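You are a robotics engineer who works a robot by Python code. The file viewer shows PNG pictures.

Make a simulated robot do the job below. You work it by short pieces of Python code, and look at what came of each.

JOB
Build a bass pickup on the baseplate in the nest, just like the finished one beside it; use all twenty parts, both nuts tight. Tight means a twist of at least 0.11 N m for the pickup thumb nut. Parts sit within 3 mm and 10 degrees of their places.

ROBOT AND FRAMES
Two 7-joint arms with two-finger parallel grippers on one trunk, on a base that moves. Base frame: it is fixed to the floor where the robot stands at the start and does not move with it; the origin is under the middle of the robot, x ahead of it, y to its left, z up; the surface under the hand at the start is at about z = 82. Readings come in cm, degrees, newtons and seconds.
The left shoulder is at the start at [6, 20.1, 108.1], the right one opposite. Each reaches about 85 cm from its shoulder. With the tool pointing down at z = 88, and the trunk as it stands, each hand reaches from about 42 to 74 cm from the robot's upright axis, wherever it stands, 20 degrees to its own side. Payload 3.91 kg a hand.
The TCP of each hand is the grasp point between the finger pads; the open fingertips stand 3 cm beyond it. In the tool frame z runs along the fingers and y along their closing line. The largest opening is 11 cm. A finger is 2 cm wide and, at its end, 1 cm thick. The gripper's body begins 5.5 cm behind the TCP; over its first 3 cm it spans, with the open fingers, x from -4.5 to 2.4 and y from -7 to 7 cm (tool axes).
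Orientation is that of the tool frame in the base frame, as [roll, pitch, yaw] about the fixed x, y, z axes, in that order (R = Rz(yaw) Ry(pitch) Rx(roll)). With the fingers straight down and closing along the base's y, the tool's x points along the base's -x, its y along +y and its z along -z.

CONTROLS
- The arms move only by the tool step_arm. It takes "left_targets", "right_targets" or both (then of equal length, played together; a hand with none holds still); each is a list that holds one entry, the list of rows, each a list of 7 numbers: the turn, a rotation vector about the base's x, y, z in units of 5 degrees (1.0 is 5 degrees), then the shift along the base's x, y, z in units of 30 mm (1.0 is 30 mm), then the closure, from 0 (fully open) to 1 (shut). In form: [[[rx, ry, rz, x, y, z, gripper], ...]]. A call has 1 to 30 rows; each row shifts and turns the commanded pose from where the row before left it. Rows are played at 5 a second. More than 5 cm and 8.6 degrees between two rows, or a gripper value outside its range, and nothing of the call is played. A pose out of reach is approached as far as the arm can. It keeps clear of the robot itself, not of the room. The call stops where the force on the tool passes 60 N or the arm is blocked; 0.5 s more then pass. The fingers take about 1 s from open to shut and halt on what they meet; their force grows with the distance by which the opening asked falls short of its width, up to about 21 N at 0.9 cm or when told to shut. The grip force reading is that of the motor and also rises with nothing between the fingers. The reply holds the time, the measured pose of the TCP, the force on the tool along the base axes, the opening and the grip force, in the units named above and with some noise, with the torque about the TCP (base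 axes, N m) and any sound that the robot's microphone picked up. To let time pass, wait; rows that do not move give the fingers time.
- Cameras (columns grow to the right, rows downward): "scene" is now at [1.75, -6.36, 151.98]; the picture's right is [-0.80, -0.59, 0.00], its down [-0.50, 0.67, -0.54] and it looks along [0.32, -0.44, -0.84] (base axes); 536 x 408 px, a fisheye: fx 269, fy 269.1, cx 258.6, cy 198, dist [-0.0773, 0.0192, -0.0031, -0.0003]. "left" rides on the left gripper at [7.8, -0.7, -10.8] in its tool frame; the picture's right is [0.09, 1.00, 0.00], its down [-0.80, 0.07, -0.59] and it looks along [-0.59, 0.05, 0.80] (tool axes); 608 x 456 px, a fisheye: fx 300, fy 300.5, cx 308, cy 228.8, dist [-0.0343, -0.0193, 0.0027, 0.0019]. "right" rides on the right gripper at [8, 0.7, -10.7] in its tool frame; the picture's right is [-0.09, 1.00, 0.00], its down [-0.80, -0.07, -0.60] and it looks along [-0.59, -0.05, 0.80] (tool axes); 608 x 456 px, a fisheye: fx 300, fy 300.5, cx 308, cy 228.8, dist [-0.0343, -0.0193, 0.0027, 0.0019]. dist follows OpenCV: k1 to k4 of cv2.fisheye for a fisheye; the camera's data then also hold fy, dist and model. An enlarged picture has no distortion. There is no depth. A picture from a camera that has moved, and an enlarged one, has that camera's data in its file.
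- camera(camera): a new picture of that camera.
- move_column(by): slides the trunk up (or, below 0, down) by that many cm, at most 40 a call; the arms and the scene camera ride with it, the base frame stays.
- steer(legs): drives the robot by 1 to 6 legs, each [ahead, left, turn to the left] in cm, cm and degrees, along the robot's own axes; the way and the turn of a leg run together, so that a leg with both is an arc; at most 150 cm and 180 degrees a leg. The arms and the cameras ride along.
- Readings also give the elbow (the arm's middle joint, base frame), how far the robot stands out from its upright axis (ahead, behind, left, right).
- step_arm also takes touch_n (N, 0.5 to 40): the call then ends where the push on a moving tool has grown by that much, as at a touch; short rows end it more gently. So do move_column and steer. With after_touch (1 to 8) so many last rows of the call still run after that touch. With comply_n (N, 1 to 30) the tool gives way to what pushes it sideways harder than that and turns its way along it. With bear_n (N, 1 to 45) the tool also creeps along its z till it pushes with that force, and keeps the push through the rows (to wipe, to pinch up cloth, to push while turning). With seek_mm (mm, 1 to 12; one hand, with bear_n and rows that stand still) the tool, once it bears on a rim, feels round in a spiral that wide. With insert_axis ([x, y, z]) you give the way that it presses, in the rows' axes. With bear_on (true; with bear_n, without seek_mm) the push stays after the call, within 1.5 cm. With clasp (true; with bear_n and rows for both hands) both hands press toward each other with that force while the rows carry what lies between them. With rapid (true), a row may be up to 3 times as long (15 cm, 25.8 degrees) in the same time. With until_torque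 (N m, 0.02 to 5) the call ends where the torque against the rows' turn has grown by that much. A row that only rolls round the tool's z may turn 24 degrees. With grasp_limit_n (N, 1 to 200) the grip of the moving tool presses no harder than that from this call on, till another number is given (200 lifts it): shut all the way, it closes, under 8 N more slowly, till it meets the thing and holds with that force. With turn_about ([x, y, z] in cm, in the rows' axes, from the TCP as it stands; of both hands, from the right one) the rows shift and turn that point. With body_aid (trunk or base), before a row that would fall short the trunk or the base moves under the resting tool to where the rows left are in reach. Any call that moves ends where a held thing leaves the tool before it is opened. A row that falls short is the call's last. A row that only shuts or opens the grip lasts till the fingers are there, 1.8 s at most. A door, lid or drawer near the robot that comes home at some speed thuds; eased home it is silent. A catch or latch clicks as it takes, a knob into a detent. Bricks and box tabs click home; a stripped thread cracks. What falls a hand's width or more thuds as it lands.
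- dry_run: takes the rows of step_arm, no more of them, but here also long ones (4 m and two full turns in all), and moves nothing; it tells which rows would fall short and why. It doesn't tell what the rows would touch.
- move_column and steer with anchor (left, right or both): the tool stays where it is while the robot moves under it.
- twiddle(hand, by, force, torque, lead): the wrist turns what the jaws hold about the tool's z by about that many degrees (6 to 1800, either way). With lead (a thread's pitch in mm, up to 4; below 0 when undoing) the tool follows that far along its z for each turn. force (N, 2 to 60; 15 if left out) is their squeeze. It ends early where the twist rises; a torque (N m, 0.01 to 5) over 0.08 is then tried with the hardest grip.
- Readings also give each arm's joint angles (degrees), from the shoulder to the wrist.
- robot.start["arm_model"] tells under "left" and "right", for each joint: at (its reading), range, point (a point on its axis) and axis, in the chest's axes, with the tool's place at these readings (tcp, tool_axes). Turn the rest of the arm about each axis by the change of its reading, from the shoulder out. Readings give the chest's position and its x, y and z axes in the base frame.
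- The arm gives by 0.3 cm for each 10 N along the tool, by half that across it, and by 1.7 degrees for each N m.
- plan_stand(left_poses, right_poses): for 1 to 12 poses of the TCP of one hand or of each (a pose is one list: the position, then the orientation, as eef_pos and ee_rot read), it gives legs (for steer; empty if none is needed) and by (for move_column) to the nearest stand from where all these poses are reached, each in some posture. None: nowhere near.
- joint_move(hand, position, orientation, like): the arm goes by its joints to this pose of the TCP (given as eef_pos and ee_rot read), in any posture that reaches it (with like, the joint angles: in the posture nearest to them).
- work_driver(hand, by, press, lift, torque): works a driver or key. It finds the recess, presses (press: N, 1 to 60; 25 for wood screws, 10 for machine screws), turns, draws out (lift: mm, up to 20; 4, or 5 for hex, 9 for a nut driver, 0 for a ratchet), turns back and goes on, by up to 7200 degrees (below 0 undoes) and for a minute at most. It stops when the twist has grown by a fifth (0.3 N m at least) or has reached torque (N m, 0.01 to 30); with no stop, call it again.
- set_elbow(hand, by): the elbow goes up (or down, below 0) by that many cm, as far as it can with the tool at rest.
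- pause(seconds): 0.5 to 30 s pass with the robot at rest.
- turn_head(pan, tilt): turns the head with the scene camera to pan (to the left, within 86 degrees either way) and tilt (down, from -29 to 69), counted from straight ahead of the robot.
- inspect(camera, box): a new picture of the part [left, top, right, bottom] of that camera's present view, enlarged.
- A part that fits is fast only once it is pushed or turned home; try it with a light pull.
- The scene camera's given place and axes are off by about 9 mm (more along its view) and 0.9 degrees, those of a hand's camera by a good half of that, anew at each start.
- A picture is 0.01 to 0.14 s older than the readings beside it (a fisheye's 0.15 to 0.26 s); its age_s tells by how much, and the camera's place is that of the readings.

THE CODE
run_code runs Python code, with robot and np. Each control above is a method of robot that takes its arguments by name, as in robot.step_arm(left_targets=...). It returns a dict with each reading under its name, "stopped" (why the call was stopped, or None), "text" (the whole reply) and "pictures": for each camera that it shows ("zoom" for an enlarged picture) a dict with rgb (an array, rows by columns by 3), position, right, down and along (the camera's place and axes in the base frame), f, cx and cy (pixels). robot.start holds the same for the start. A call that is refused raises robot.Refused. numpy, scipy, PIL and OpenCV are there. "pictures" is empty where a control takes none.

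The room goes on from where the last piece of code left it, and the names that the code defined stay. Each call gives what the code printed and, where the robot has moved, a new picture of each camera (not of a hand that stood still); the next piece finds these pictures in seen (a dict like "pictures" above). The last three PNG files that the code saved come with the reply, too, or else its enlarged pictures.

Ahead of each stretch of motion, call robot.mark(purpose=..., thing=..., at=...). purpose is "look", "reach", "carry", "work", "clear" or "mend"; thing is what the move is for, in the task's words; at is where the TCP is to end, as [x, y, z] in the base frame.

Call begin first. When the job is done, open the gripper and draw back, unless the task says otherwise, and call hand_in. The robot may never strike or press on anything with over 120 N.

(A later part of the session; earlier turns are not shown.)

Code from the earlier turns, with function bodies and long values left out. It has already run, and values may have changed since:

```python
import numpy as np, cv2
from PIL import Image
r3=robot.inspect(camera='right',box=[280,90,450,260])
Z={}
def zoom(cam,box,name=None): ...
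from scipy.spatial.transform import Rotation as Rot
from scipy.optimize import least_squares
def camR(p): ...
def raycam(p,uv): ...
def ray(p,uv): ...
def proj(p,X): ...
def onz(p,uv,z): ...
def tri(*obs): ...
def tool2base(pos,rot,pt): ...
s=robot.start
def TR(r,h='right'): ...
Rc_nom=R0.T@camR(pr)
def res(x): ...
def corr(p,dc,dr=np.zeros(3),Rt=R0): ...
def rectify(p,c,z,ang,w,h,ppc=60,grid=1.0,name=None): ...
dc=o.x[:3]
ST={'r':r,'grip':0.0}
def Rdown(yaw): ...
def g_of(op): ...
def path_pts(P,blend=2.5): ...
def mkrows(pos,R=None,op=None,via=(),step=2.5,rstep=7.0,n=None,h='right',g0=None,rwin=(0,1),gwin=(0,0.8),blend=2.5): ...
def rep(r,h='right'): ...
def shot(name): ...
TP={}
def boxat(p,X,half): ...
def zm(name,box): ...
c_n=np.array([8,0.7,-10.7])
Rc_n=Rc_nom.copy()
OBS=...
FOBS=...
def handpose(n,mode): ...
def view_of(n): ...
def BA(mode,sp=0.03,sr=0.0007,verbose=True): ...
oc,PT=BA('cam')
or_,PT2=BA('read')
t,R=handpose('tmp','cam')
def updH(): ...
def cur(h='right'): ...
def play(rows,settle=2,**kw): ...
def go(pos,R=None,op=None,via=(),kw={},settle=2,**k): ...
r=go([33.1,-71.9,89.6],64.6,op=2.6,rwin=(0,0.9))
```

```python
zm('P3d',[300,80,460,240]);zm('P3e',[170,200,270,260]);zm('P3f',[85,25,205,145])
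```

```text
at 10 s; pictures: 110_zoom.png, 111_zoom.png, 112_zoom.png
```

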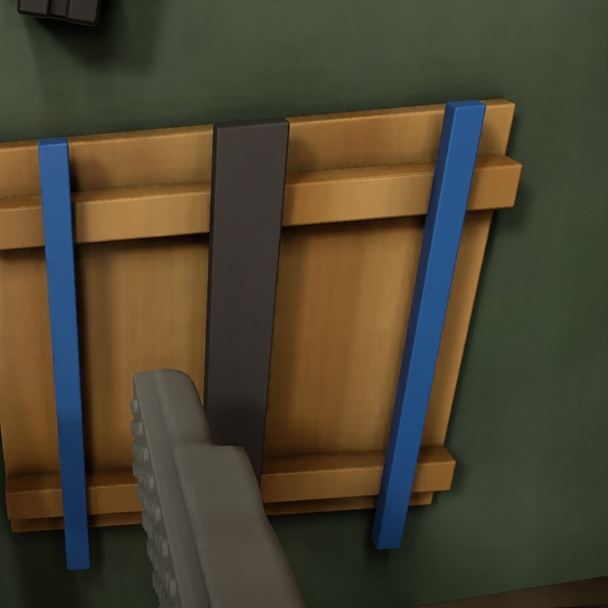

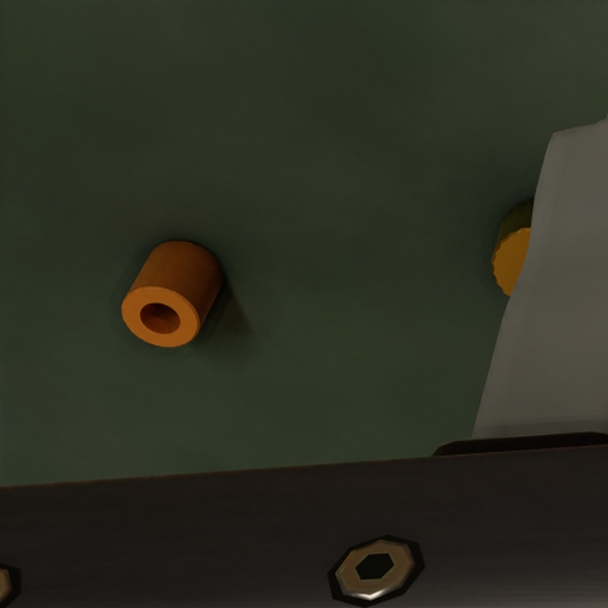

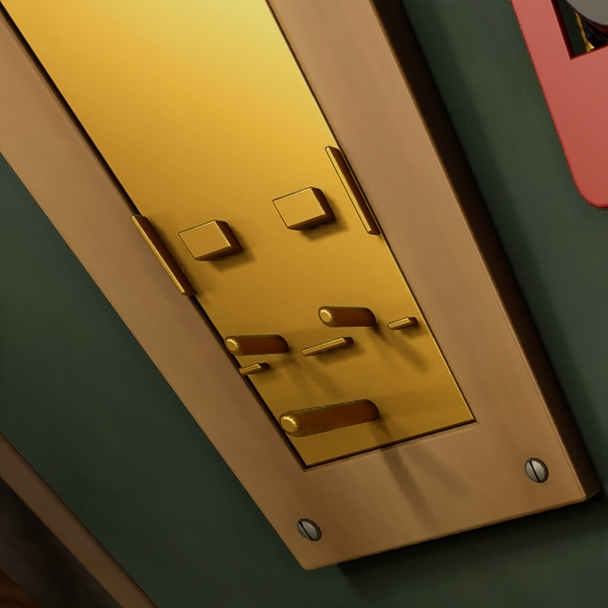

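```python
def add(k,*ob): OBS.setdefault(k,[]).extend(ob)
OBS.pop('sp1a')
for k,uv in dict(sTL=(309,530),sBL=(537,470),studL=(289,424),pinLn=(232,345),pinLf=(326,316),padLn=(203,241),padLf=(298,208),cTL=(306,468),cBL=(475,421)).items(): add(k,('P3f',uv))
for k,uv in dict(sTL=(152,483),sBL=(342,433),mstL=(479,101),hbL=(406,21)).items(): add(k,('P3c',uv))
add('slF',('P3e',(160,317)))
add('s1n',('P3a',(319,332)),('P3d',(53,144)),('mag1',(526,288)))
add('s1f',('P3b',(363.5,453.5)),('P3d',(78.5,569)),('mag1',(98,153.5)))
add('mgn',('P3d',(253.5,124.5)),('mag1',(525,413.5)))
add('s2n',('P3d',(471,105)),('mag1',(521,531)))
add('s2f',('P3d',(389.5,548.5)),('mag1',(133,421)))
FOBS=[f for f in FOBS if not f[0].startswith('P1')]+[('P3b',(229,210),1,-1),('P3b',(437,193),1,1),('P3a',(256,531),1,-1),('P3a',(384,521),1,1),('P3d',(134,374),1,1)]
LEVEL=[['sTL','sBL','sTR','sBR'],['hbL','hcL','hbR','hcR'],['mstL','mstR'],['studL','studR'],['pinLn','pinLf','pinRn','pinRf'],['padLn','padLf','padRn','padRf'],['cTL','cBL','cTR','cBR'],['mp1','mp2','mp5'],['p%d'%i for i in range(10)],['s1n','s1f','mgn','s2n','s2f'],['slF','slN']]
def BA(mode,sp=0.04,sr=0.001,loose=('P1',),verbose=True):
    keys=list(OBS); views=sorted({view_of(n) for k in keys for n,_ in OBS[k]})
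    X0=np.array([tri(*[(corr(Z[n],dc,Rt=handpose(n,'cam')[1]),uv) for n,uv in OBS[k]])[0] for k in keys])
    nv=len(views); fl=[(i,n,uv) for i,k in enumerate(keys) for n,uv in OBS[k]]
    ki=np.array([f[0] for f in fl]); vi=np.array([views.index(view_of(f[1])) for f in fl]); UV=np.array([f[2] for f in fl],float)
    HP=[handpose(f[1],mode) for f in fl]; Ht=np.array([h[0] for h in HP]); HR=np.array([h[1] for h in HP])
    K=np.array([[Z[f[1]]['f'],Z[f[1]]['cx'],Z[f[1]]['cy']] for f in fl])
    wv=np.array([5.0 if v in loose else 1.0 for v in views])[:,None]
    def res(x):
        Rc=Rot.from_rotvec(x[3:6]).as_matrix()@Rc_n; c=c_n+x[:3]
        D=x[7:7+6*nv].reshape(nv,6); X=x[7+6*nv:].reshape(-1,3); DR=Rot.from_rotvec(D[:,3:]).as_matrix()
        q=(np.einsum('nij,ni->nj',DR[vi]@HR,X[ki]-Ht-D[vi,:3])-c)@Rc
        out=list((K[:,1:]+K[:,:1]*q[:,:2]/q[:,2:]-UV).ravel())
        for n,uv,sx,sy in FOBS:
            q=Rc.T@(np.array([sx*x[6],sy*TP[n][2]/2,3])-c); p=Z[n]
            out+=[(p['cx']+p['f']*q[0]/q[2]-uv[0])/2,(p['cy']+p['f']*q[1]/q[2]-uv[1])/2]
        for L in LEVEL:
            z=X[[keys.index(k) for k in L],2]; out+=list((z-z.mean())/0.02)
        return np.r_[out,x[:3]/1,x[3:6]/0.015,(x[6]-1)/0.1,(D[:,:3]/wv).ravel()/sp,(D[:,3:]/wv).ravel()/sr]
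    o=least_squares(res,np.r_[dc,0,0,0,1,np.zeros(6*nv),X0.ravel()],loss='soft_l1',f_scale=2)
    D=o.x[7:7+6*nv].reshape(nv,6); nf=2*len(fl)
    print(mode,'cost',o.cost,'dc',o.x[:3],'dr',np.degrees(o.x[3:6]),'w',o.x[6],'rms',o.fun[:nf].std()); print(views);print(np.c_[D[:,:3],np.degrees(D[:,3:])]); print('finger res',o.fun[nf:nf+2*len(FOBS)]*2)
    e=np.hypot(o.fun[:nf:2],o.fun[1:nf:2]); print('worst',[(keys[fl[i][0]],fl[i][1],round(e[i],1)) for i in np.argsort(-e)[:6]])
    o.D=dict(zip(views,D))
    return o,dict(zip(keys,o.x[7+6*nv:].reshape(-1,3)))
oc,PT=BA('cam'); or_,PT2=BA('read')
for k in PT: print(k,PT[k],PT2[k]-PT[k])
```

```text
cam cost 60.288189401572225 dc [-0.13 -0.46 -1.07] dr [ 0.17 -0.13  0.54] w 0.9783667780211982 rms 0.5682218265588547
['P0', 'P1', 'P2', 'P3']
[[-0.04  0.   -0.01  0.    0.01  0.02]
 [-0.13 -0.06  0.1   0.13  0.11 -0.08]
 [ 0.08 -0.01 -0.   -0.01 -0.04 -0.03]
 [-0.01  0.01  0.01  0.01  0.03 -0.  ]]
finger res [ 1.06  0.81 -2.89 -0.04  1.61 -0.55  1.11 -0.39  2.75  0.   -4.32  0.34  2.57 -0.28  3.37  0.89 -5.18  0.13  2.41  0.39 -3.19 -0.51 -4.42 -0.29]
worst [('padLf', 'P2nestL', np.float64(2.3)), ('padLn', 'P3f', np.float64(2.2)), ('mp1', 'modelL', np.float64(1.7)), ('pinLf', 'P1nestL', np.float64(1.7)), ('mp1', 'P1model', np.float64(1.7)), ('mp2', 'P1model', np.float64(1.6))]
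read cost 64.71971200292553 dc [-0.11 -0.46 -1.07] dr [ 0.21 -0.17  0.49] w 0.980223308818829 rms 0.5765043969399796
['P0', 'P1', 'P2', 'P3']
[[ 0.02 -0.03  0.01 -0.02 -0.    0.05]
 [-0.07  0.01  0.18  0.12 -0.01  0.19]
 [-0.07  0.04 -0.05  0.01 -0.01 -0.1 ]
 [ 0.05 -0.01  0.03 -0.    0.01  0.01]]
finger res [ 1.6   0.47 -2.26 -0.56  1.68  0.12  1.38  0.17  3.16 -0.13 -4.01  0.58  2.97 -0.42  3.79  0.83 -4.83  0.3   2.66  0.35 -2.97 -0.4  -4.15 -0.16]
worst [('padLf', 'P2nestL', np.float64(2.4)), ('padLn', 'P3f', np.float64(2.1)), ('hbL', 'P2c', np.float64(1.8)), ('mp1', 'P1model', np.float64(1.7)), ('pinLf', 'P1nestL', np.float64(1.7)), ('mp1', 'modelL', np.float64(1.6))]
sTL [ 21.42 -61.41  83.1 ] [0.05 0.05 0.04]
sBL [ 28.07 -63.6   83.1 ] [0.07 0.05 0.04]
sTR [ 26.77 -45.28  83.1 ] [0.04 0.08 0.04]
sBR [ 33.38 -47.44  83.1 ] [0.05 0.09 0.04]
hbL [ 35.69 -58.63  83.83] [0.08 0.07 0.02]
hcL [ 37.99 -59.37  83.84] [0.08 0.07 0.03]
hbR [ 38.54 -49.84  83.84] [0.07 0.09 0.03]
hcR [ 40.81 -50.56  83.84] [0.07 0.09 0.03]
mstL [ 36.29 -60.57  84.66] [0.09 0.06 0.02]
mstR [ 40.16 -48.61  84.66] [0.07 0.09 0.02]
slF [ 21.36 -72.24  82.88] [0.07 0.03 0.06]
nutF [ 26.44 -74.82  82.21] [0.08 0.04 0.06]
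slN [ 19.16 -48.63  82.88] [0.04 0.07 0.06]
studL [ 25.43 -60.4   85.86] [0.06 0.05 0.04]
studR [ 29.37 -48.43  85.86] [0.05 0.08 0.04]
pinLn [ 24.8  -58.44  84.45] [0.06 0.06 0.04]
pinLf [ 27.09 -59.18  84.44] [0.06 0.06 0.03]
pinRn [ 27.7  -49.64  84.45] [0.05 0.08 0.04]
pinRf [ 29.98 -50.4   84.44] [0.05 0.08 0.03]
padLn [ 25.41 -56.61  83.32] [0.05 0.06 0.03]
padLf [ 27.68 -57.36  83.31] [0.06 0.06 0.03]
padRn [ 27.11 -51.47  83.32] [0.05 0.07 0.03]
padRf [ 29.38 -52.22  83.32] [0.05 0.07 0.03]
cTL [ 22.78 -60.41  83.01] [0.06 0.05 0.04]
cBL [ 27.57 -61.96  83.01] [0.07 0.05 0.04]
cTR [ 27.26 -46.89  83.01] [0.04 0.08 0.04]
cBR [ 32.04 -48.43  83.01] [0.05 0.08 0.04]
mp1 [ 35.99 -57.63  84.33] [0.07 0.08 0.04]
mp2 [ 36.54 -55.93  84.32] [0.07 0.08 0.04]
mp5 [ 38.18 -50.79  84.33] [0.06 0.09 0.04]
p0 [ 34.92 -39.85  84.89] [0.04 0.1  0.03]
p1 [ 36.47 -36.17  84.89] [0.04 0.11 0.03]
p2 [ 39.03 -41.55  84.89] [0.05 0.11 0.03]
p3 [ 40.53 -37.87  84.89] [0.05 0.11 0.03]
p4 [ 43.17 -43.26  84.89] [0.06 0.11 0.03]
p5 [ 44.68 -39.6   84.89] [0.06 0.12 0.03]
p6 [ 47.32 -44.95  84.89] [0.08 0.11 0.03]
p7 [ 48.81 -41.32  84.89] [0.07 0.12 0.03]
p8 [ 51.41 -46.69  84.89] [0.09 0.12 0.03]
p9 [ 52.97 -43.    84.89] [0.08 0.12 0.03]
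s1n [ 35.2  -68.32  83.63] [0.09 0.06 0.06]
s1f [ 31.02 -76.86  83.65] [0.09 0.05 0.06]
mgn [ 38.42 -69.85  83.63] [0.09 0.06 0.06]
s2n [ 41.81 -71.5   83.63] [0.09 0.06 0.07]
s2f [ 37.64 -80.11  83.63] [0.1  0.05 0.07]
at 10 s; pictures: none, as the robot has not moved
```

```python
CAL=dict(c=c_n+oc.x[:3],R=Rot.from_rotvec(oc.x[3:6]).as_matrix()@Rc_n)
def cal(p,D=None):
    if isinstance(p,str): p=Z[p]
    RH=camR(p)@Rc_n.T; U,_,Vt=np.linalg.svd(RH); RH=U@Vt; t=p['position']-RH@c_n
    if D is not None:
        D=np.r_[D,np.zeros(6-len(D))]; t=t+D[:3]; RH=Rot.from_rotvec(D[3:]).as_matrix()@RH
    q=dict(p); q['position']=t+RH@CAL['c']; q['right'],q['down'],q['along']=(RH@CAL['R']).T; q['t']=t; q['RH']=RH
    return q
def toolcam(p):
    if isinstance(p,str): p=Z[p]
    q=dict(p); q['position']=CAL['c']; q['right'],q['down'],q['along']=CAL['R'].T; return q
def zat(name,X,half,tool=False):
    p=toolcam('now') if tool else cal('now')
    uv=proj(p,X)[0]; l=int(np.clip(uv[0]-half,0,607-2*half)); t=int(np.clip(uv[1]-half,0,455-2*half))
    return zm(name,[l,t,l+2*half,t+2*half])
def draw(p,polys=(),pts=(),name='a',scale=1,crop=None,col=(0,255,255)):
    im=np.ascontiguousarray(p['rgb']).copy()
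    if scale!=1: im=cv2.resize(im,None,fx=scale,fy=scale,interpolation=cv2.INTER_CUBIC)
    ov=im.copy()
    for P in polys:
        c_=col
        if isinstance(P,tuple): P,c_=P
        uv=(proj(p,P)+0.5)*scale-0.5
        cv2.polylines(ov,[np.round(np.clip(uv,-9999,9999)*16).astype(np.int32)],True,c_,1,cv2.LINE_AA,4)
    for P in pts:
        uv=(proj(p,P)[0]+0.5)*scale-0.5
        cv2.circle(ov,tuple(int(v) for v in np.round(np.clip(uv,-9999,9999)*16)),32,(255,0,255),-1,cv2.LINE_AA,4)
    im=cv2.addWeighted(im,.3,ov,.7,0)
    if name: Image.fromarray(im).save(name+'.png')
    return im
def frame(c,yaw):
    a=np.radians(yaw); M=np.array([[np.cos(a),np.sin(a),0],[np.sin(a),-np.cos(a),0],[0,0,1]])
    return lambda P: np.array([c[0],c[1],0])+np.array(P,float)@M
def rect(F,u,v,L,W,z): return F([[u+a*L/2,v+b*W/2,z] for a,b in((1,1),(1,-1),(-1,-1),(-1,1))])
def circ(c,rad,n=40): 
    a=np.linspace(0,2*np.pi,n,endpoint=False); return np.array(c)+rad*np.c_[np.cos(a),np.sin(a),0*a]
NC=np.mean([PT[k] for k in['pinLn','pinLf','pinRn','pinRf','studL','studR','padLn','padLf','padRn','padRf']],0)
dv=PT['studR']-PT['studL']+PT['pinRn']-PT['pinLn']+PT['pinRf']-PT['pinLf']+PT['sTR']-PT['sTL']+PT['sBR']-PT['sBL']; NY=np.degrees(np.arctan2(dv[1],dv[0]))
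FN=frame(NC,NY); print(NC,NY)
def toN(P):
    a=np.radians(NY); M=np.array([[np.cos(a),np.sin(a),0],[np.sin(a),-np.cos(a),0],[0,0,1]]); return (np.array(P)-[NC[0],NC[1],0])@M.T
for k in ['sTL','sBL','sTR','sBR','studL','studR','pinLn','pinLf','pinRn','pinRf','padLn','padLf','padRn','padRf','cTL','cBL','cTR','cBR']: print(k,toN(PT[k]))
S1=(PT['s1n']+PT['s1f'])/2; d=PT['s1n']-PT['s1f']; S1y=np.degrees(np.arctan2(d[1],d[0])); print(S1,S1y)
r=go([S1[0],S1[1],86.36],S1y,op=1.7,step=1.0)
zat('g1a',[0,0,3],60,tool=True); zat('g1b',[3,0,3],60,tool=True)
F=frame(S1,S1y)
draw(cal('g1a'),[rect(F,0,0,9.5,.55,83.64)],name='a');draw(cal('g1b'),[rect(F,0,0,9.5,.55,83.64)],name='b')
```

```text
[ 27.39 -54.41  84.28] 71.75839710371483
sTL [-8.52 -3.48 83.1 ]
sBL [-8.51  3.52 83.1 ]
sTR [ 8.49 -3.45 83.1 ]
sBR [ 8.49  3.5  83.1 ]
studL [-6.3   0.01 85.86]
studR [ 6.3   0.   85.86]
pinLn [-4.63 -1.2  84.45]
pinLf [-4.62  1.21 84.44]
pinRn [ 4.63 -1.2  84.45]
pinRf [ 4.63  1.2  84.44]
padLn [-2.7  -1.2  83.32]
padLf [-2.71  1.19 83.31]
padRn [ 2.71 -1.19 83.32]
padRf [ 2.71  1.2  83.32]
cTL [-7.14 -2.51 83.01]
cBL [-7.11  2.53 83.01]
cTR [ 7.11 -2.49 83.01]
cBR [ 7.14  2.54 83.01]
[ 33.11 -72.59  83.64] 63.95193219577282
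t 12.4 pos [33.09, -72.55, 86.56] rot [-179.9, 0.0, 63.6] F [0.11, 0.05, 0.03] T [0.02, 0.04, -0.03] open 1.68 gf 0.1 stop None []
H [ 33.12 -72.55  86.37] [179.91   0.08  63.56] H-read [ 0.03 -0.   -0.19]
at 12 s; pictures: scene, right, a.png, b.png
```

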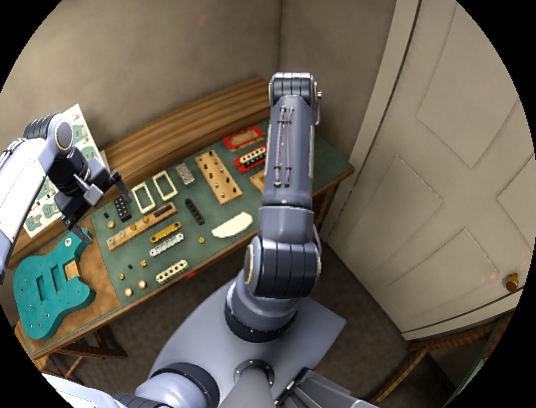

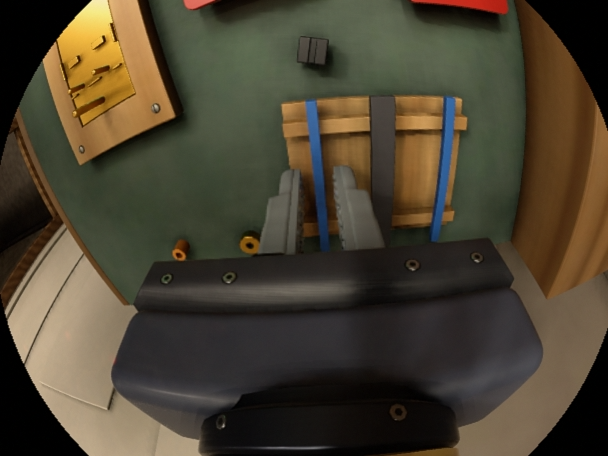

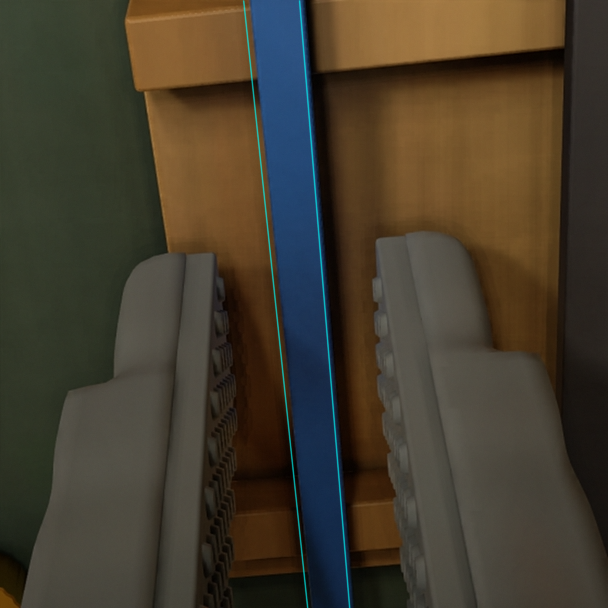

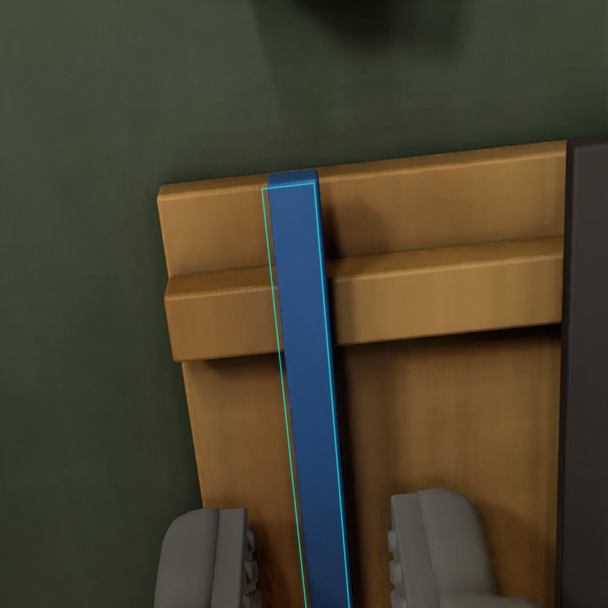

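```python
zm('P4a',[295,85,465,255]);zm('P4b',[70,45,190,165]);zm('P4c',[165,205,275,270])
for n,ks in (('P4a',['s1n','mgn','s2n','s2f']),('P4b',['sTL','sBL','studL','padLn','padLf']),('P4c',['slF','nutF'])):
    print(n,{k:proj(cal(n),PT[k])[0].round(1).tolist() for k in ks})
```

```text
P4a {'s1n': [46.9, 129.6], 'mgn': [277.9, 101.1], 's2n': [531.4, 72.6], 's2f': [430.5, 561.4]}
P4b {'sTL': [238.7, 491.4], 'sBL': [493.9, 416.5], 'studL': [167.9, 369.0], 'padLn': [62.6, 144.4], 'padLf': [171.4, 100.4]}
P4c {'slF': [87.1, 398.6], 'nutF': [495.1, 341.0]}
at 12 s; pictures: 118_zoom.png, 119_zoom.png, 120_zoom.png
```

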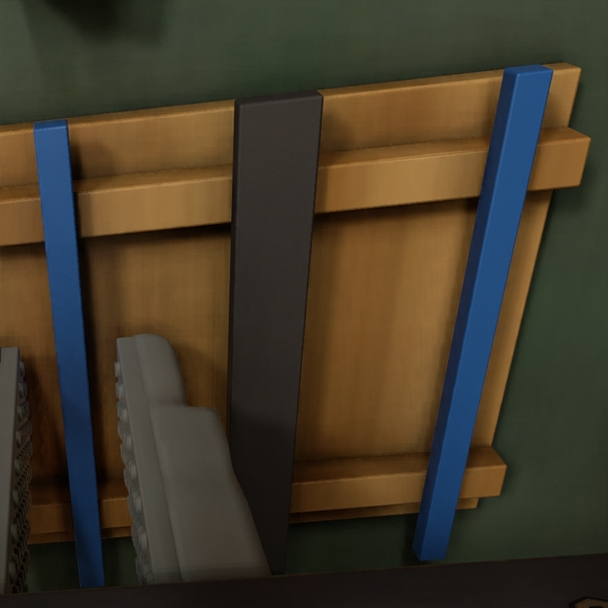

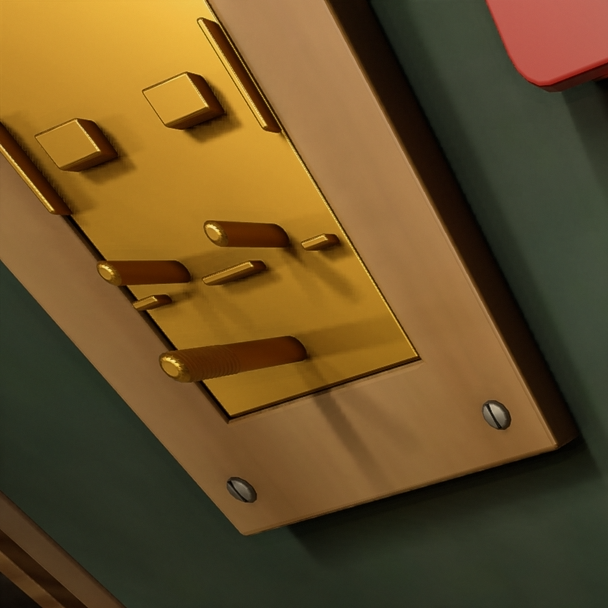

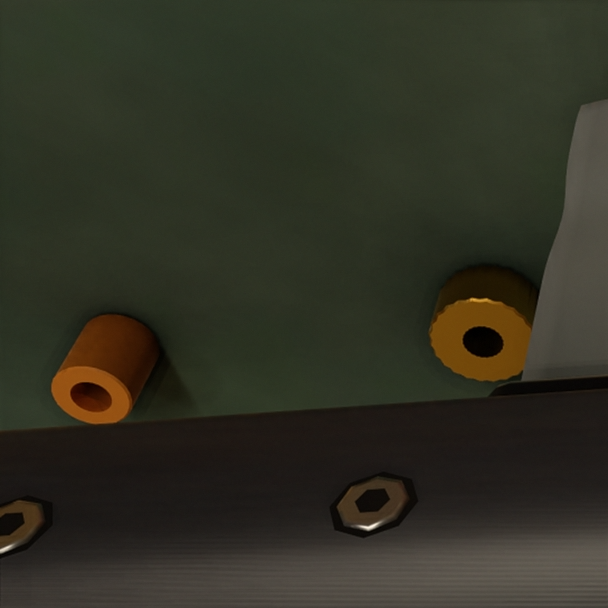

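```python
for k,uv in dict(s1n=(50,128),mgn=(281,100.5),s2n=(535,72),s2f=(433,559)).items(): add(k,('P4a',uv))
for k,uv in dict(sTL=(241,489),sBL=(496,415),studL=(172,367),pinLn=(106,272),pinLf=(213,234),cTL=(230,417),cBL=(418,358)).items(): add(k,('P4b',uv))
add('slF',('P4c',(91,397)));add('nutF',('P4c',(483,342)))
oc,PT=BA('cam'); CAL=dict(c=c_n+oc.x[:3],R=Rot.from_rotvec(oc.x[3:6]).as_matrix()@Rc_n)
print(PT['nutF'],PT['slF'],PT['s1n'],PT['s1f'])
def grip(op,n=1,**kw): return play([[0,0,0,0,0,0,g_of(op)]]*n,**kw)
r=grip(0,grasp_limit_n=10)
zat('g1c',[2.3,0,3],65,tool=True)
```

```text
cam cost 66.6470114571121 dc [-0.13 -0.46 -1.06] dr [ 0.18 -0.14  0.53] w 0.9779325387433861 rms 0.5791776934967705
['P0', 'P1', 'P2', 'P3', 'P4']
[[-0.04  0.01 -0.01  0.01  0.01  0.01]
 [-0.13 -0.05  0.1   0.1   0.1  -0.09]
 [ 0.09 -0.01 -0.01 -0.01 -0.04 -0.04]
 [ 0.01  0.    0.    0.01  0.02 -0.01]
 [-0.03  0.    0.01  0.01  0.02  0.02]]
finger res [ 0.86  0.65 -3.08 -0.16  1.66 -0.49  1.19 -0.3   2.66 -0.04 -4.33  0.37  2.48 -0.32  3.29  0.86 -5.21  0.15  2.36  0.37 -3.21 -0.49 -4.44 -0.28]
worst [('padLf', 'P2nestL', np.float64(2.3)), ('padLn', 'P3f', np.float64(2.3)), ('pinLf', 'P1nestL', np.float64(2.1)), ('mp1', 'modelL', np.float64(1.7)), ('cTL', 'P4b', np.float64(1.7)), ('mp1', 'P1model', np.float64(1.7))]
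[ 26.43 -74.6   82.49] [ 21.37 -72.26  82.85] [ 35.22 -68.33  83.59] [ 31.04 -76.9   83.61]
t 14.2 pos [33.1, -72.51, 86.43] rot [-179.7, -0.1, 63.4] F [-0.02, -0.15, -0.09] T [0.0, -0.07, -0.01] open 0.49 gf 10.9 stop None []
H [ 33.25 -72.66  86.43] [-179.83    0.01   63.57] H-read [ 0.15 -0.15  0.  ]
at 14 s; pictures: scene, right, 123_zoom.png
```

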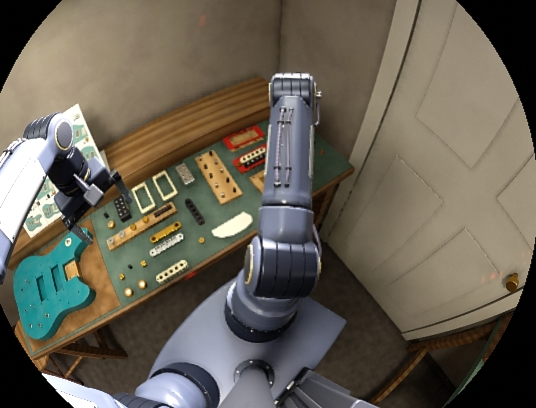

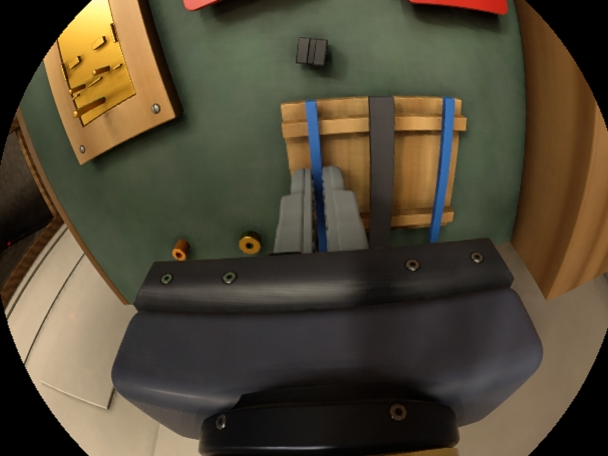

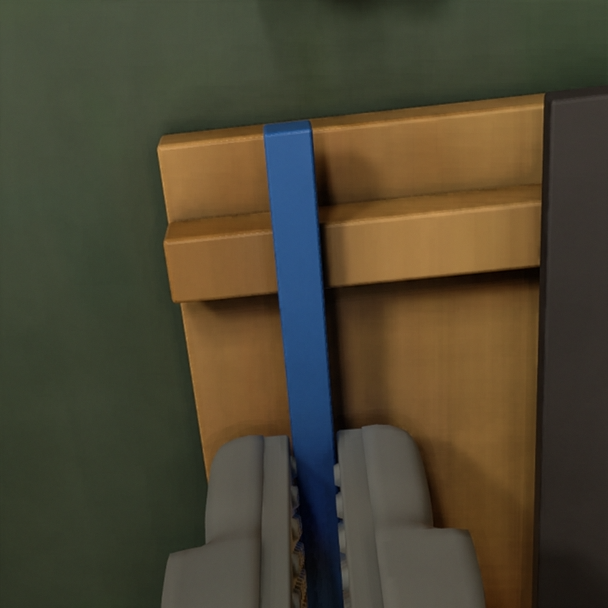

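```python
E=lambda *a: Rot.from_euler('xyz',a,degrees=True)
c0=np.array([30.62,-44.70,109.19]); Rq=E(179.9,-0.1,180)
CM={'P0':(c0,Rq)}
Rq=E(180,0,140)*E(179.9,-0.1,-180).inv()*Rq; CM['P1']=(c0+[0.36,-8.31,-6.21],Rq)
Rq=E(180,0,102)*E(-179.9,0,140).inv()*Rq; CM['P2']=(c0+[1.06,-17.28,-13.04],Rq)
Rq=E(180,0,64.6)*E(179.98,0,101.99).inv()*Rq; CM['P3']=(c0+[2.60,-27.25,-19.54],Rq)
Rq=E(180,0,63.95)*E(179.86,0,64.83).inv()*Rq; CM['P4']=(c0+[2.53,-27.89,-22.81],Rq)
_hp=handpose
def handpose(n,mode):
    if mode=='cmd': t,R=CM[view_of(n)]; return t,R.as_matrix()
    return _hp(n,mode)
om,PTm=BA('cmd',sp=0.04,sr=0.002)
for v in CM:
    D=om.D[v]; print(v,CM[v][0]+D[:3],(Rot.from_rotvec(D[3:])*CM[v][1]).as_euler('xyz',degrees=True))
for k in ['sTL','sBL','sTR','sBR','studL','studR','pinLn','pinRn','cTL','s1n','s1f','s2n','slF','slN','nutF','p0','p9']: print(k,PTm[k],PTm[k]-PT[k])
print(np.linalg.norm(PTm['studL']-PTm['studR']),np.linalg.norm(PTm['sTL']-PTm['sTR']),np.linalg.norm(PTm['s1n']-PTm['s1f']))
```

```text
cmd cost 68.31916934214036 dc [-0.09 -0.46 -1.07] dr [ 0.21 -0.23  0.52] w 0.9819979254634532 rms 0.5768386292090563
['P0', 'P1', 'P2', 'P3', 'P4']
[[-0.01 -0.06  0.02 -0.07  0.03  0.02]
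 [-0.   -0.01 -0.   -0.    0.03  0.14]
 [-0.01  0.08 -0.02  0.03  0.   -0.07]
 [ 0.02 -0.02 -0.    0.02  0.01  0.16]
 [-0.    0.01  0.01 -0.07 -0.03 -0.17]]
finger res [ 1.96  0.75 -2.05 -0.33  1.39  0.07  1.06  0.02  3.16 -0.05 -4.19  0.54  2.97 -0.33  3.74  0.89 -4.99  0.29  2.64  0.39 -3.07 -0.41 -4.27 -0.18]
worst [('padLf', 'P2nestL', np.float64(2.3)), ('padLn', 'P3f', np.float64(2.1)), ('pinLf', 'P1nestL', np.float64(2.0)), ('mp1', 'modelL', np.float64(1.7)), ('mp1', 'P1model', np.float64(1.7)), ('s1n', 'mag1', np.float64(1.6))]
P0 [ 30.61 -44.76 109.21] [ 179.97   -0.13 -179.98]
P1 [ 30.98 -53.02 102.98] [-179.98   -0.02  140.14]
P2 [ 31.67 -61.9   96.13] [179.89  -0.03 101.93]
P3 [ 33.24 -71.97  89.65] [179.94  -0.01  64.77]
P4 [ 33.15 -72.58  86.39] [-180.      0.04   63.56]
sTL [ 21.43 -61.41  83.05] [ 0.    0.01 -0.02]
sBL [ 28.1  -63.61  83.06] [ 0.02  0.   -0.02]
sTR [ 26.79 -45.21  83.05] [ 0.01  0.06 -0.02]
sBR [ 33.42 -47.38  83.06] [ 0.03  0.06 -0.02]
studL [ 25.45 -60.39  85.8 ] [ 0.01  0.02 -0.02]
studR [ 29.4  -48.37  85.8 ] [ 0.02  0.06 -0.02]
pinLn [ 24.82 -58.42  84.4 ] [ 0.01  0.02 -0.02]
pinRn [ 27.73 -49.59  84.4 ] [ 0.02  0.05 -0.03]
cTL [ 22.8  -60.4   82.96] [ 0.01  0.02 -0.02]
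s1n [ 35.27 -68.35  83.6 ] [ 0.05 -0.01  0.  ]
s1f [ 31.07 -76.93  83.61] [ 0.04 -0.03  0.01]
s2n [ 41.9  -71.55  83.6 ] [ 0.06 -0.01  0.01]
slF [ 21.37 -72.28  82.85] [ 0.   -0.02 -0.  ]
slN [ 19.16 -48.58  82.85] [-0.    0.05 -0.  ]
nutF [ 26.45 -74.63  82.48] [ 0.02 -0.03 -0.01]
p0 [ 34.97 -39.76  84.82] [ 0.03  0.08 -0.02]
p9 [ 53.11 -42.91  84.82] [ 0.09  0.08 -0.02]
12.657838608667465 17.06046502415122 9.555523086934077
at 14 s; pictures: none, as the robot has not moved
```

```python
PT=PTm; CAL=dict(c=c_n+om.x[:3],R=Rot.from_rotvec(om.x[3:6]).as_matrix()@Rc_n)
HPo={}
for n in Z:
    if n in TP and not n.startswith('g') and n!='tmp':
        v=view_of(n); D=om.D[v]; HPo[n]=(CM[v][0]+D[:3],Rot.from_rotvec(D[3:])*CM[v][1])
ST['H']=HPo['P4a']
NC=np.mean([PT[k] for k in['pinLn','pinLf','pinRn','pinRf','studL','studR','padLn','padLf','padRn','padRf']],0)
dv=PT['studR']-PT['studL']+PT['pinRn']-PT['pinLn']+PT['pinRf']-PT['pinLf']+PT['sTR']-PT['sTL']+PT['sBR']-PT['sBL']; NY=np.degrees(np.arctan2(dv[1],dv[0]))
FN=frame(NC,NY); print(NC,NY)
def cal(n,H=None):
    p=Z[n]; t,R=H or HPo.get(n,ST['H']); RH=R.as_matrix()
    q=dict(p); q['position']=t+RH@CAL['c']; q['right'],q['down'],q['along']=(RH@CAL['R']).T; return q
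EPOCH=[]
def zm(name,box):
    p=robot.inspect(camera='right',box=[int(b) for b in box])['pictures']['zoom']; Z[name]=p; HPo[name]=ST['H']; EPOCH.append(name); return p
def eul(R): return R.as_euler('xyz',degrees=True)
def meas():
    p=robot.camera(camera='right')['pictures']['right']; Z['now']=p
    t,R=_hp('now','cam'); tr,Rr=TR(ST['r'])
    return (t+tr)/2,Rot.from_matrix(np.array([R,Rr])).mean()
def after(r,rows,reset=False):
    ST['r']=r; rep(r); EPOCH.clear()
    t,R=ST['H']
    for w in rows:
        t=t+np.array(w[3:6])*3; R=Rot.from_rotvec(np.radians(np.array(w[:3])*5))*R
    tm,Rm=meas()
    if reset or r['stopped'] or np.linalg.norm(tm-t)>0.35:
        print('  (pose taken from readings; command was',t,')'); t,R=tm,Rm
    ST['H']=(t,R); HPo['now']=ST['H']
    print('  H',t,eul(R),'meas-H',tm-t,np.degrees((Rm*R.inv()).as_rotvec()),'nest',toN(t))
def play(rows,settle=2,**kw):
    rows=rows+[[0,0,0,0,0,0,rows[-1][6]]]*min(settle,30-len(rows))
    r=robot.step_arm(right_targets=[rows],**kw); ST['grip']=rows[-1][6]; after(r,rows); return r
def up(dz): return ST['H'][0]+[0,0,dz]
robot.mark(purpose='carry',thing='first spacer',at=FN([0,-2.05,86.15]).tolist())
r=go(FN([0,-2.05,87.0]),NY,via=[up(4.2),FN([0,-2.05,90.6])],step=2.0,rwin=(0.15,0.8),blend=2)
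zat('h1a',FN([4.5,-1,83.2]),70);zat('h1b',FN([-3,-1,83.2]),70);zat('h1c',FN([7,0,83.2]),105)
```

```text
[ 27.42 -54.38  84.22] 71.78517915359893
t 18.1 pos [25.43, -53.6, 87.18] rot [-179.7, 0.0, 71.7] F [0.4, -0.38, 0.11] T [0.0, 0.01, -0.01] open 0.49 gf 10.9 stop None []
  H [ 25.47 -53.74  87.  ] [180.     0.    71.79] meas-H [-0.01  0.07  0.09] [ 0.05  0.26 -0.06] nest [ 0.   -2.05 87.  ]
at 18 s; pictures: scene, right, 127_zoom.png, 128_zoom.png, 129_zoom.png
```

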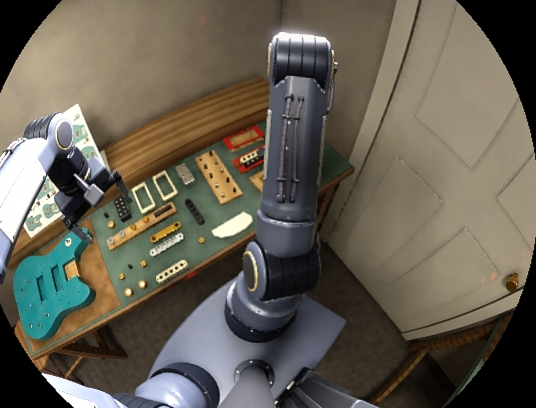

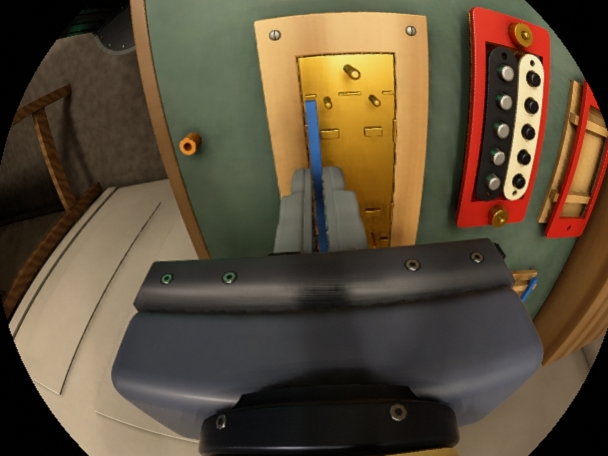

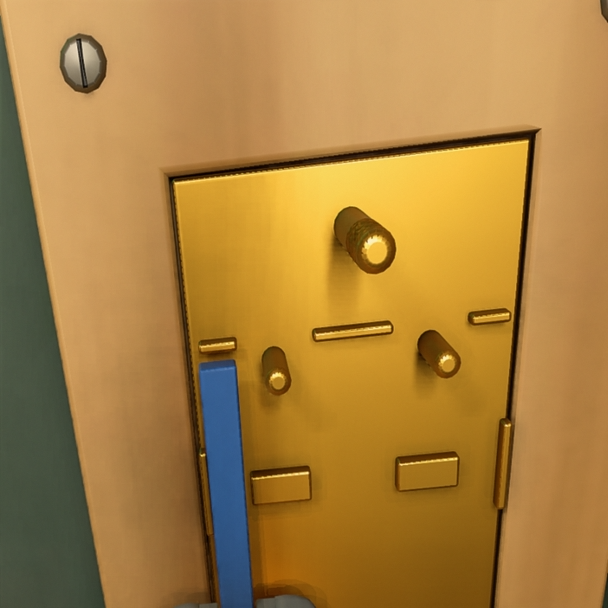

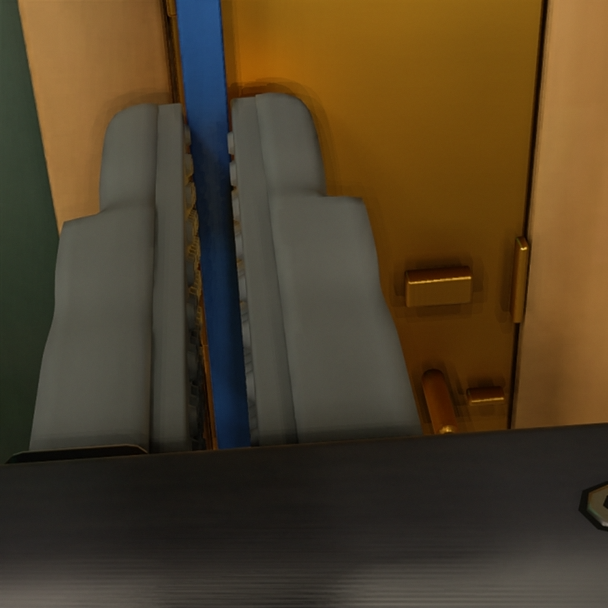

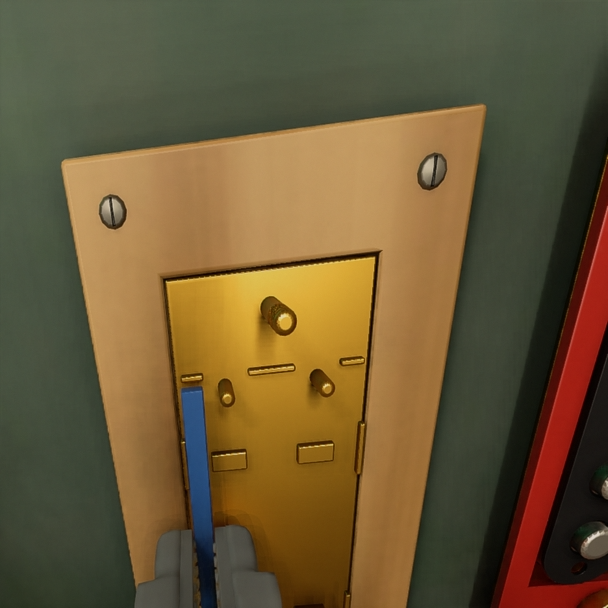

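```python
def loc(obs,apply=True,sp=0.15,sr=0.004,verbose=True):
    t0,R0=ST['H']
    def res(x):
        H=(t0+x[:3],Rot.from_rotvec(x[3:])*R0); out=[]
        for n,k,uv in obs:
            P=PT[k] if isinstance(k,str) else k
            out+=list(proj(cal(n,H),P)[0]-uv)
        return np.r_[out,x[:3]/sp,x[3:]/sr]
    o=least_squares(res,np.zeros(6),loss='soft_l1',f_scale=2,x_scale=[.1,.1,.1,.003,.003,.003])
    H=(t0+o.x[:3],Rot.from_rotvec(o.x[3:])*R0)
    if verbose: print('loc d',o.x[:3],np.degrees(o.x[3:]),'res',o.fun[:-6].round(1),'-> nest',toN(H[0]),eul(H[1]))
    if apply:
        ST['H']=H; HPo['now']=H
        for n in EPOCH: HPo[n]=H
    return H
loc([('h1a','sTR',(84,63)),('h1a','studR',(375,250)),('h1a','pinRn',(277,382)),('h1a','pinRf',(447,364)),('h1a','padRn',(282,488)),('h1a','padRf',(428,474)),('h1a','cTR',(172,179)),('h1a','cBR',(533,134)),('h1c','sTR',(112,212)),('h1c','sBR',(432,171)),('h1b','padLf',(438.5,292.5))])
p=cal('h1a')
zt=ST['H'][0][2]-2.79
print('spacer end top',toN(onz(p,[(201,372),(238,370)],zt)),toN(onz(p,[(220,606),(253,606)],zt)))
print('spacer far',toN(onz(cal('h1b'),[(218,447),(250,445)],zt)))
print('pad',toN(onz(p,[(252,477),(311,472),(311,499),(254,505),(397,462),(459,458),(459,486),(398,491)],83.27)))
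print('fence far',toN(onz(p,[(501,424),(512,424),(495,508),(506,508)],83.27)))
print('ribs',toN(onz(p,[(200,345),(236,341),(200,353),(236,350),(313,333),(393,326),(314,342),(393,334),(471,316),(511,313),(471,324),(511,321)],83.2)))
print('plate corners',toN(onz(p,[(174,181),(529,139)],82.96)))
zat('h1d',PT['mstR']+[0,0,-1],60);zat('h1e',PT['mstL']+[0,0,-1],45);zm('h1f',[450,0,570,240])
```

```text
loc d [0.04 0.14 0.05] [ 0.14  0.01 -0.11] res [ 0.4  0.9  0.9  0.8  0.  -1.  -0.2 -0.3 -1.5  0.2 -0.8  0.1 -1.7 -0.1  1.5 -1.2  1.4  0.  -0.2  0.1  0.   0.1] -> nest [ 0.15 -2.06 87.05] [-179.95   -0.13   71.67]
spacer end top [[ 4.85 -2.28 84.26]
 [ 4.82 -1.75 84.26]] [[ 1.18 -2.34 84.26]
 [ 1.13 -1.8  84.26]]
spacer far [[-4.65 -2.35 84.26]
 [-4.65 -1.85 84.26]]
pad [[ 2.95 -1.65 83.27]
 [ 2.94 -0.69 83.27]
 [ 2.49 -0.7  83.27]
 [ 2.48 -1.65 83.27]
 [ 2.96  0.71 83.27]
 [ 2.93  1.7  83.27]
 [ 2.47  1.73 83.27]
 [ 2.49  0.73 83.27]]
fence far [[ 3.4   2.33 83.27]
 [ 3.38  2.51 83.27]
 [ 2.04  2.35 83.27]
 [ 2.02  2.53 83.27]]
ribs [[ 5.   -2.29 83.2 ]
 [ 5.   -1.74 83.2 ]
 [ 4.89 -2.31 83.2 ]
 [ 4.87 -1.75 83.2 ]
 [ 5.   -0.58 83.2 ]
 [ 4.98  0.62 83.2 ]
 [ 4.87 -0.57 83.2 ]
 [ 4.86  0.62 83.2 ]
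 [ 5.    1.77 83.2 ]
 [ 4.98  2.36 83.2 ]
 [ 4.89  1.78 83.2 ]
 [ 4.87  2.37 83.2 ]]
plate corners [[ 7.1  -2.44 82.96]
 [ 7.1   2.48 82.96]]
at 18 s; pictures: 131_zoom.png, 132_zoom.png, 133_zoom.png
```

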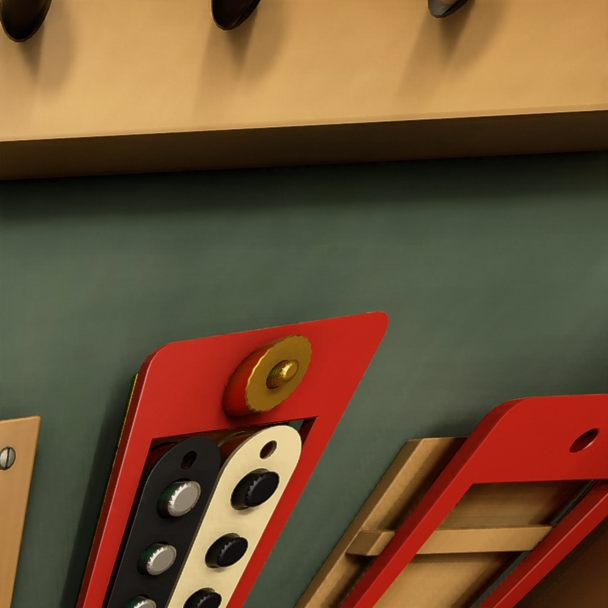

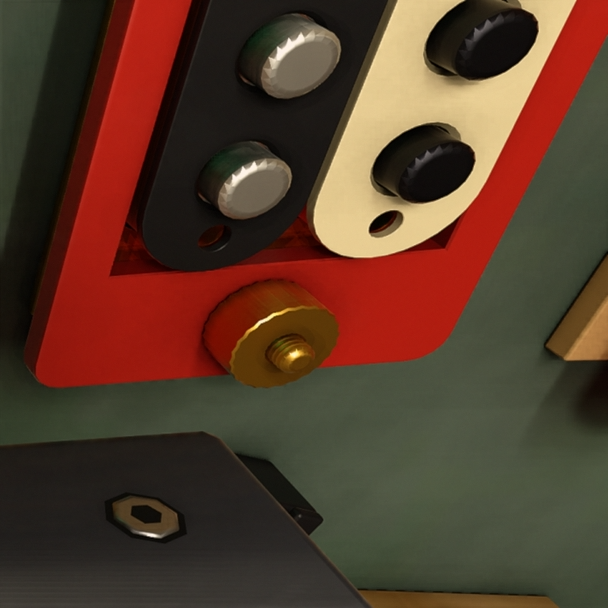

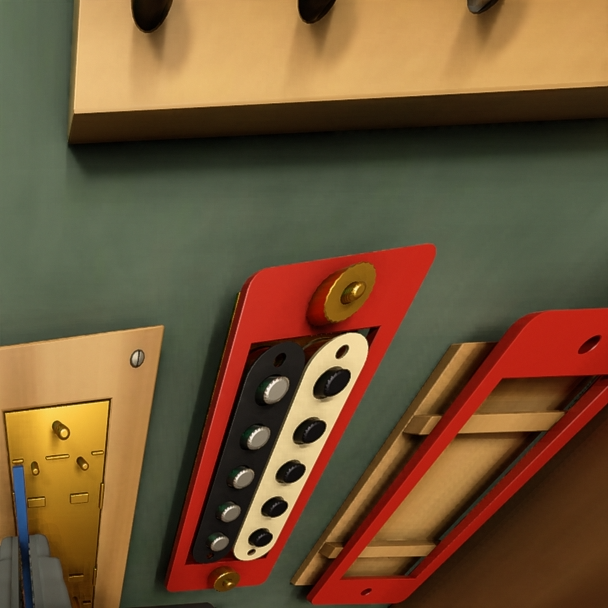

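```python
def nrel(du=0,dv=0,dz=0): return ST['H'][0]+FN([du,dv,dz])-FN([0,0,0])
def yawed(d): return Rot.from_euler('z',d,degrees=True)*ST['H'][1]
tgt=nrel(-0.085,0.06); 
r=go([tgt[0],tgt[1],86.13],yawed(0.35),via=[[tgt[0],tgt[1],86.75]],n=6,rwin=(0,0.35),blend=0.1,kw=dict(touch_n=4),settle=3)
zat('h2a',FN([3.5,-2,83.2]),45);zat('h2b',FN([-2,-2,83.2]),45)
```

```text
t 19.6 pos [25.59, -53.9, 86.72] rot [-179.6, 0.1, 72.2] F [-0.8, 0.9, 0.4] T [-0.02, 0.03, 0.01] open 0.49 gf 11.0 stop stopped in row 5 (right hand): the force on the tool changed by as much as was asked; the commanded pose now lies on the row's line, as far along as the tool got []
  (pose taken from readings; command was [ 25.54 -53.7   86.13] )
  H [ 25.61 -53.87  86.7 ] [-179.64    0.05   72.23] meas-H [0. 0. 0.] [0. 0. 0.] nest [-0.08 -1.89 86.7 ]
at 20 s; pictures: scene, right, 136_zoom.png, 137_zoom.png
```

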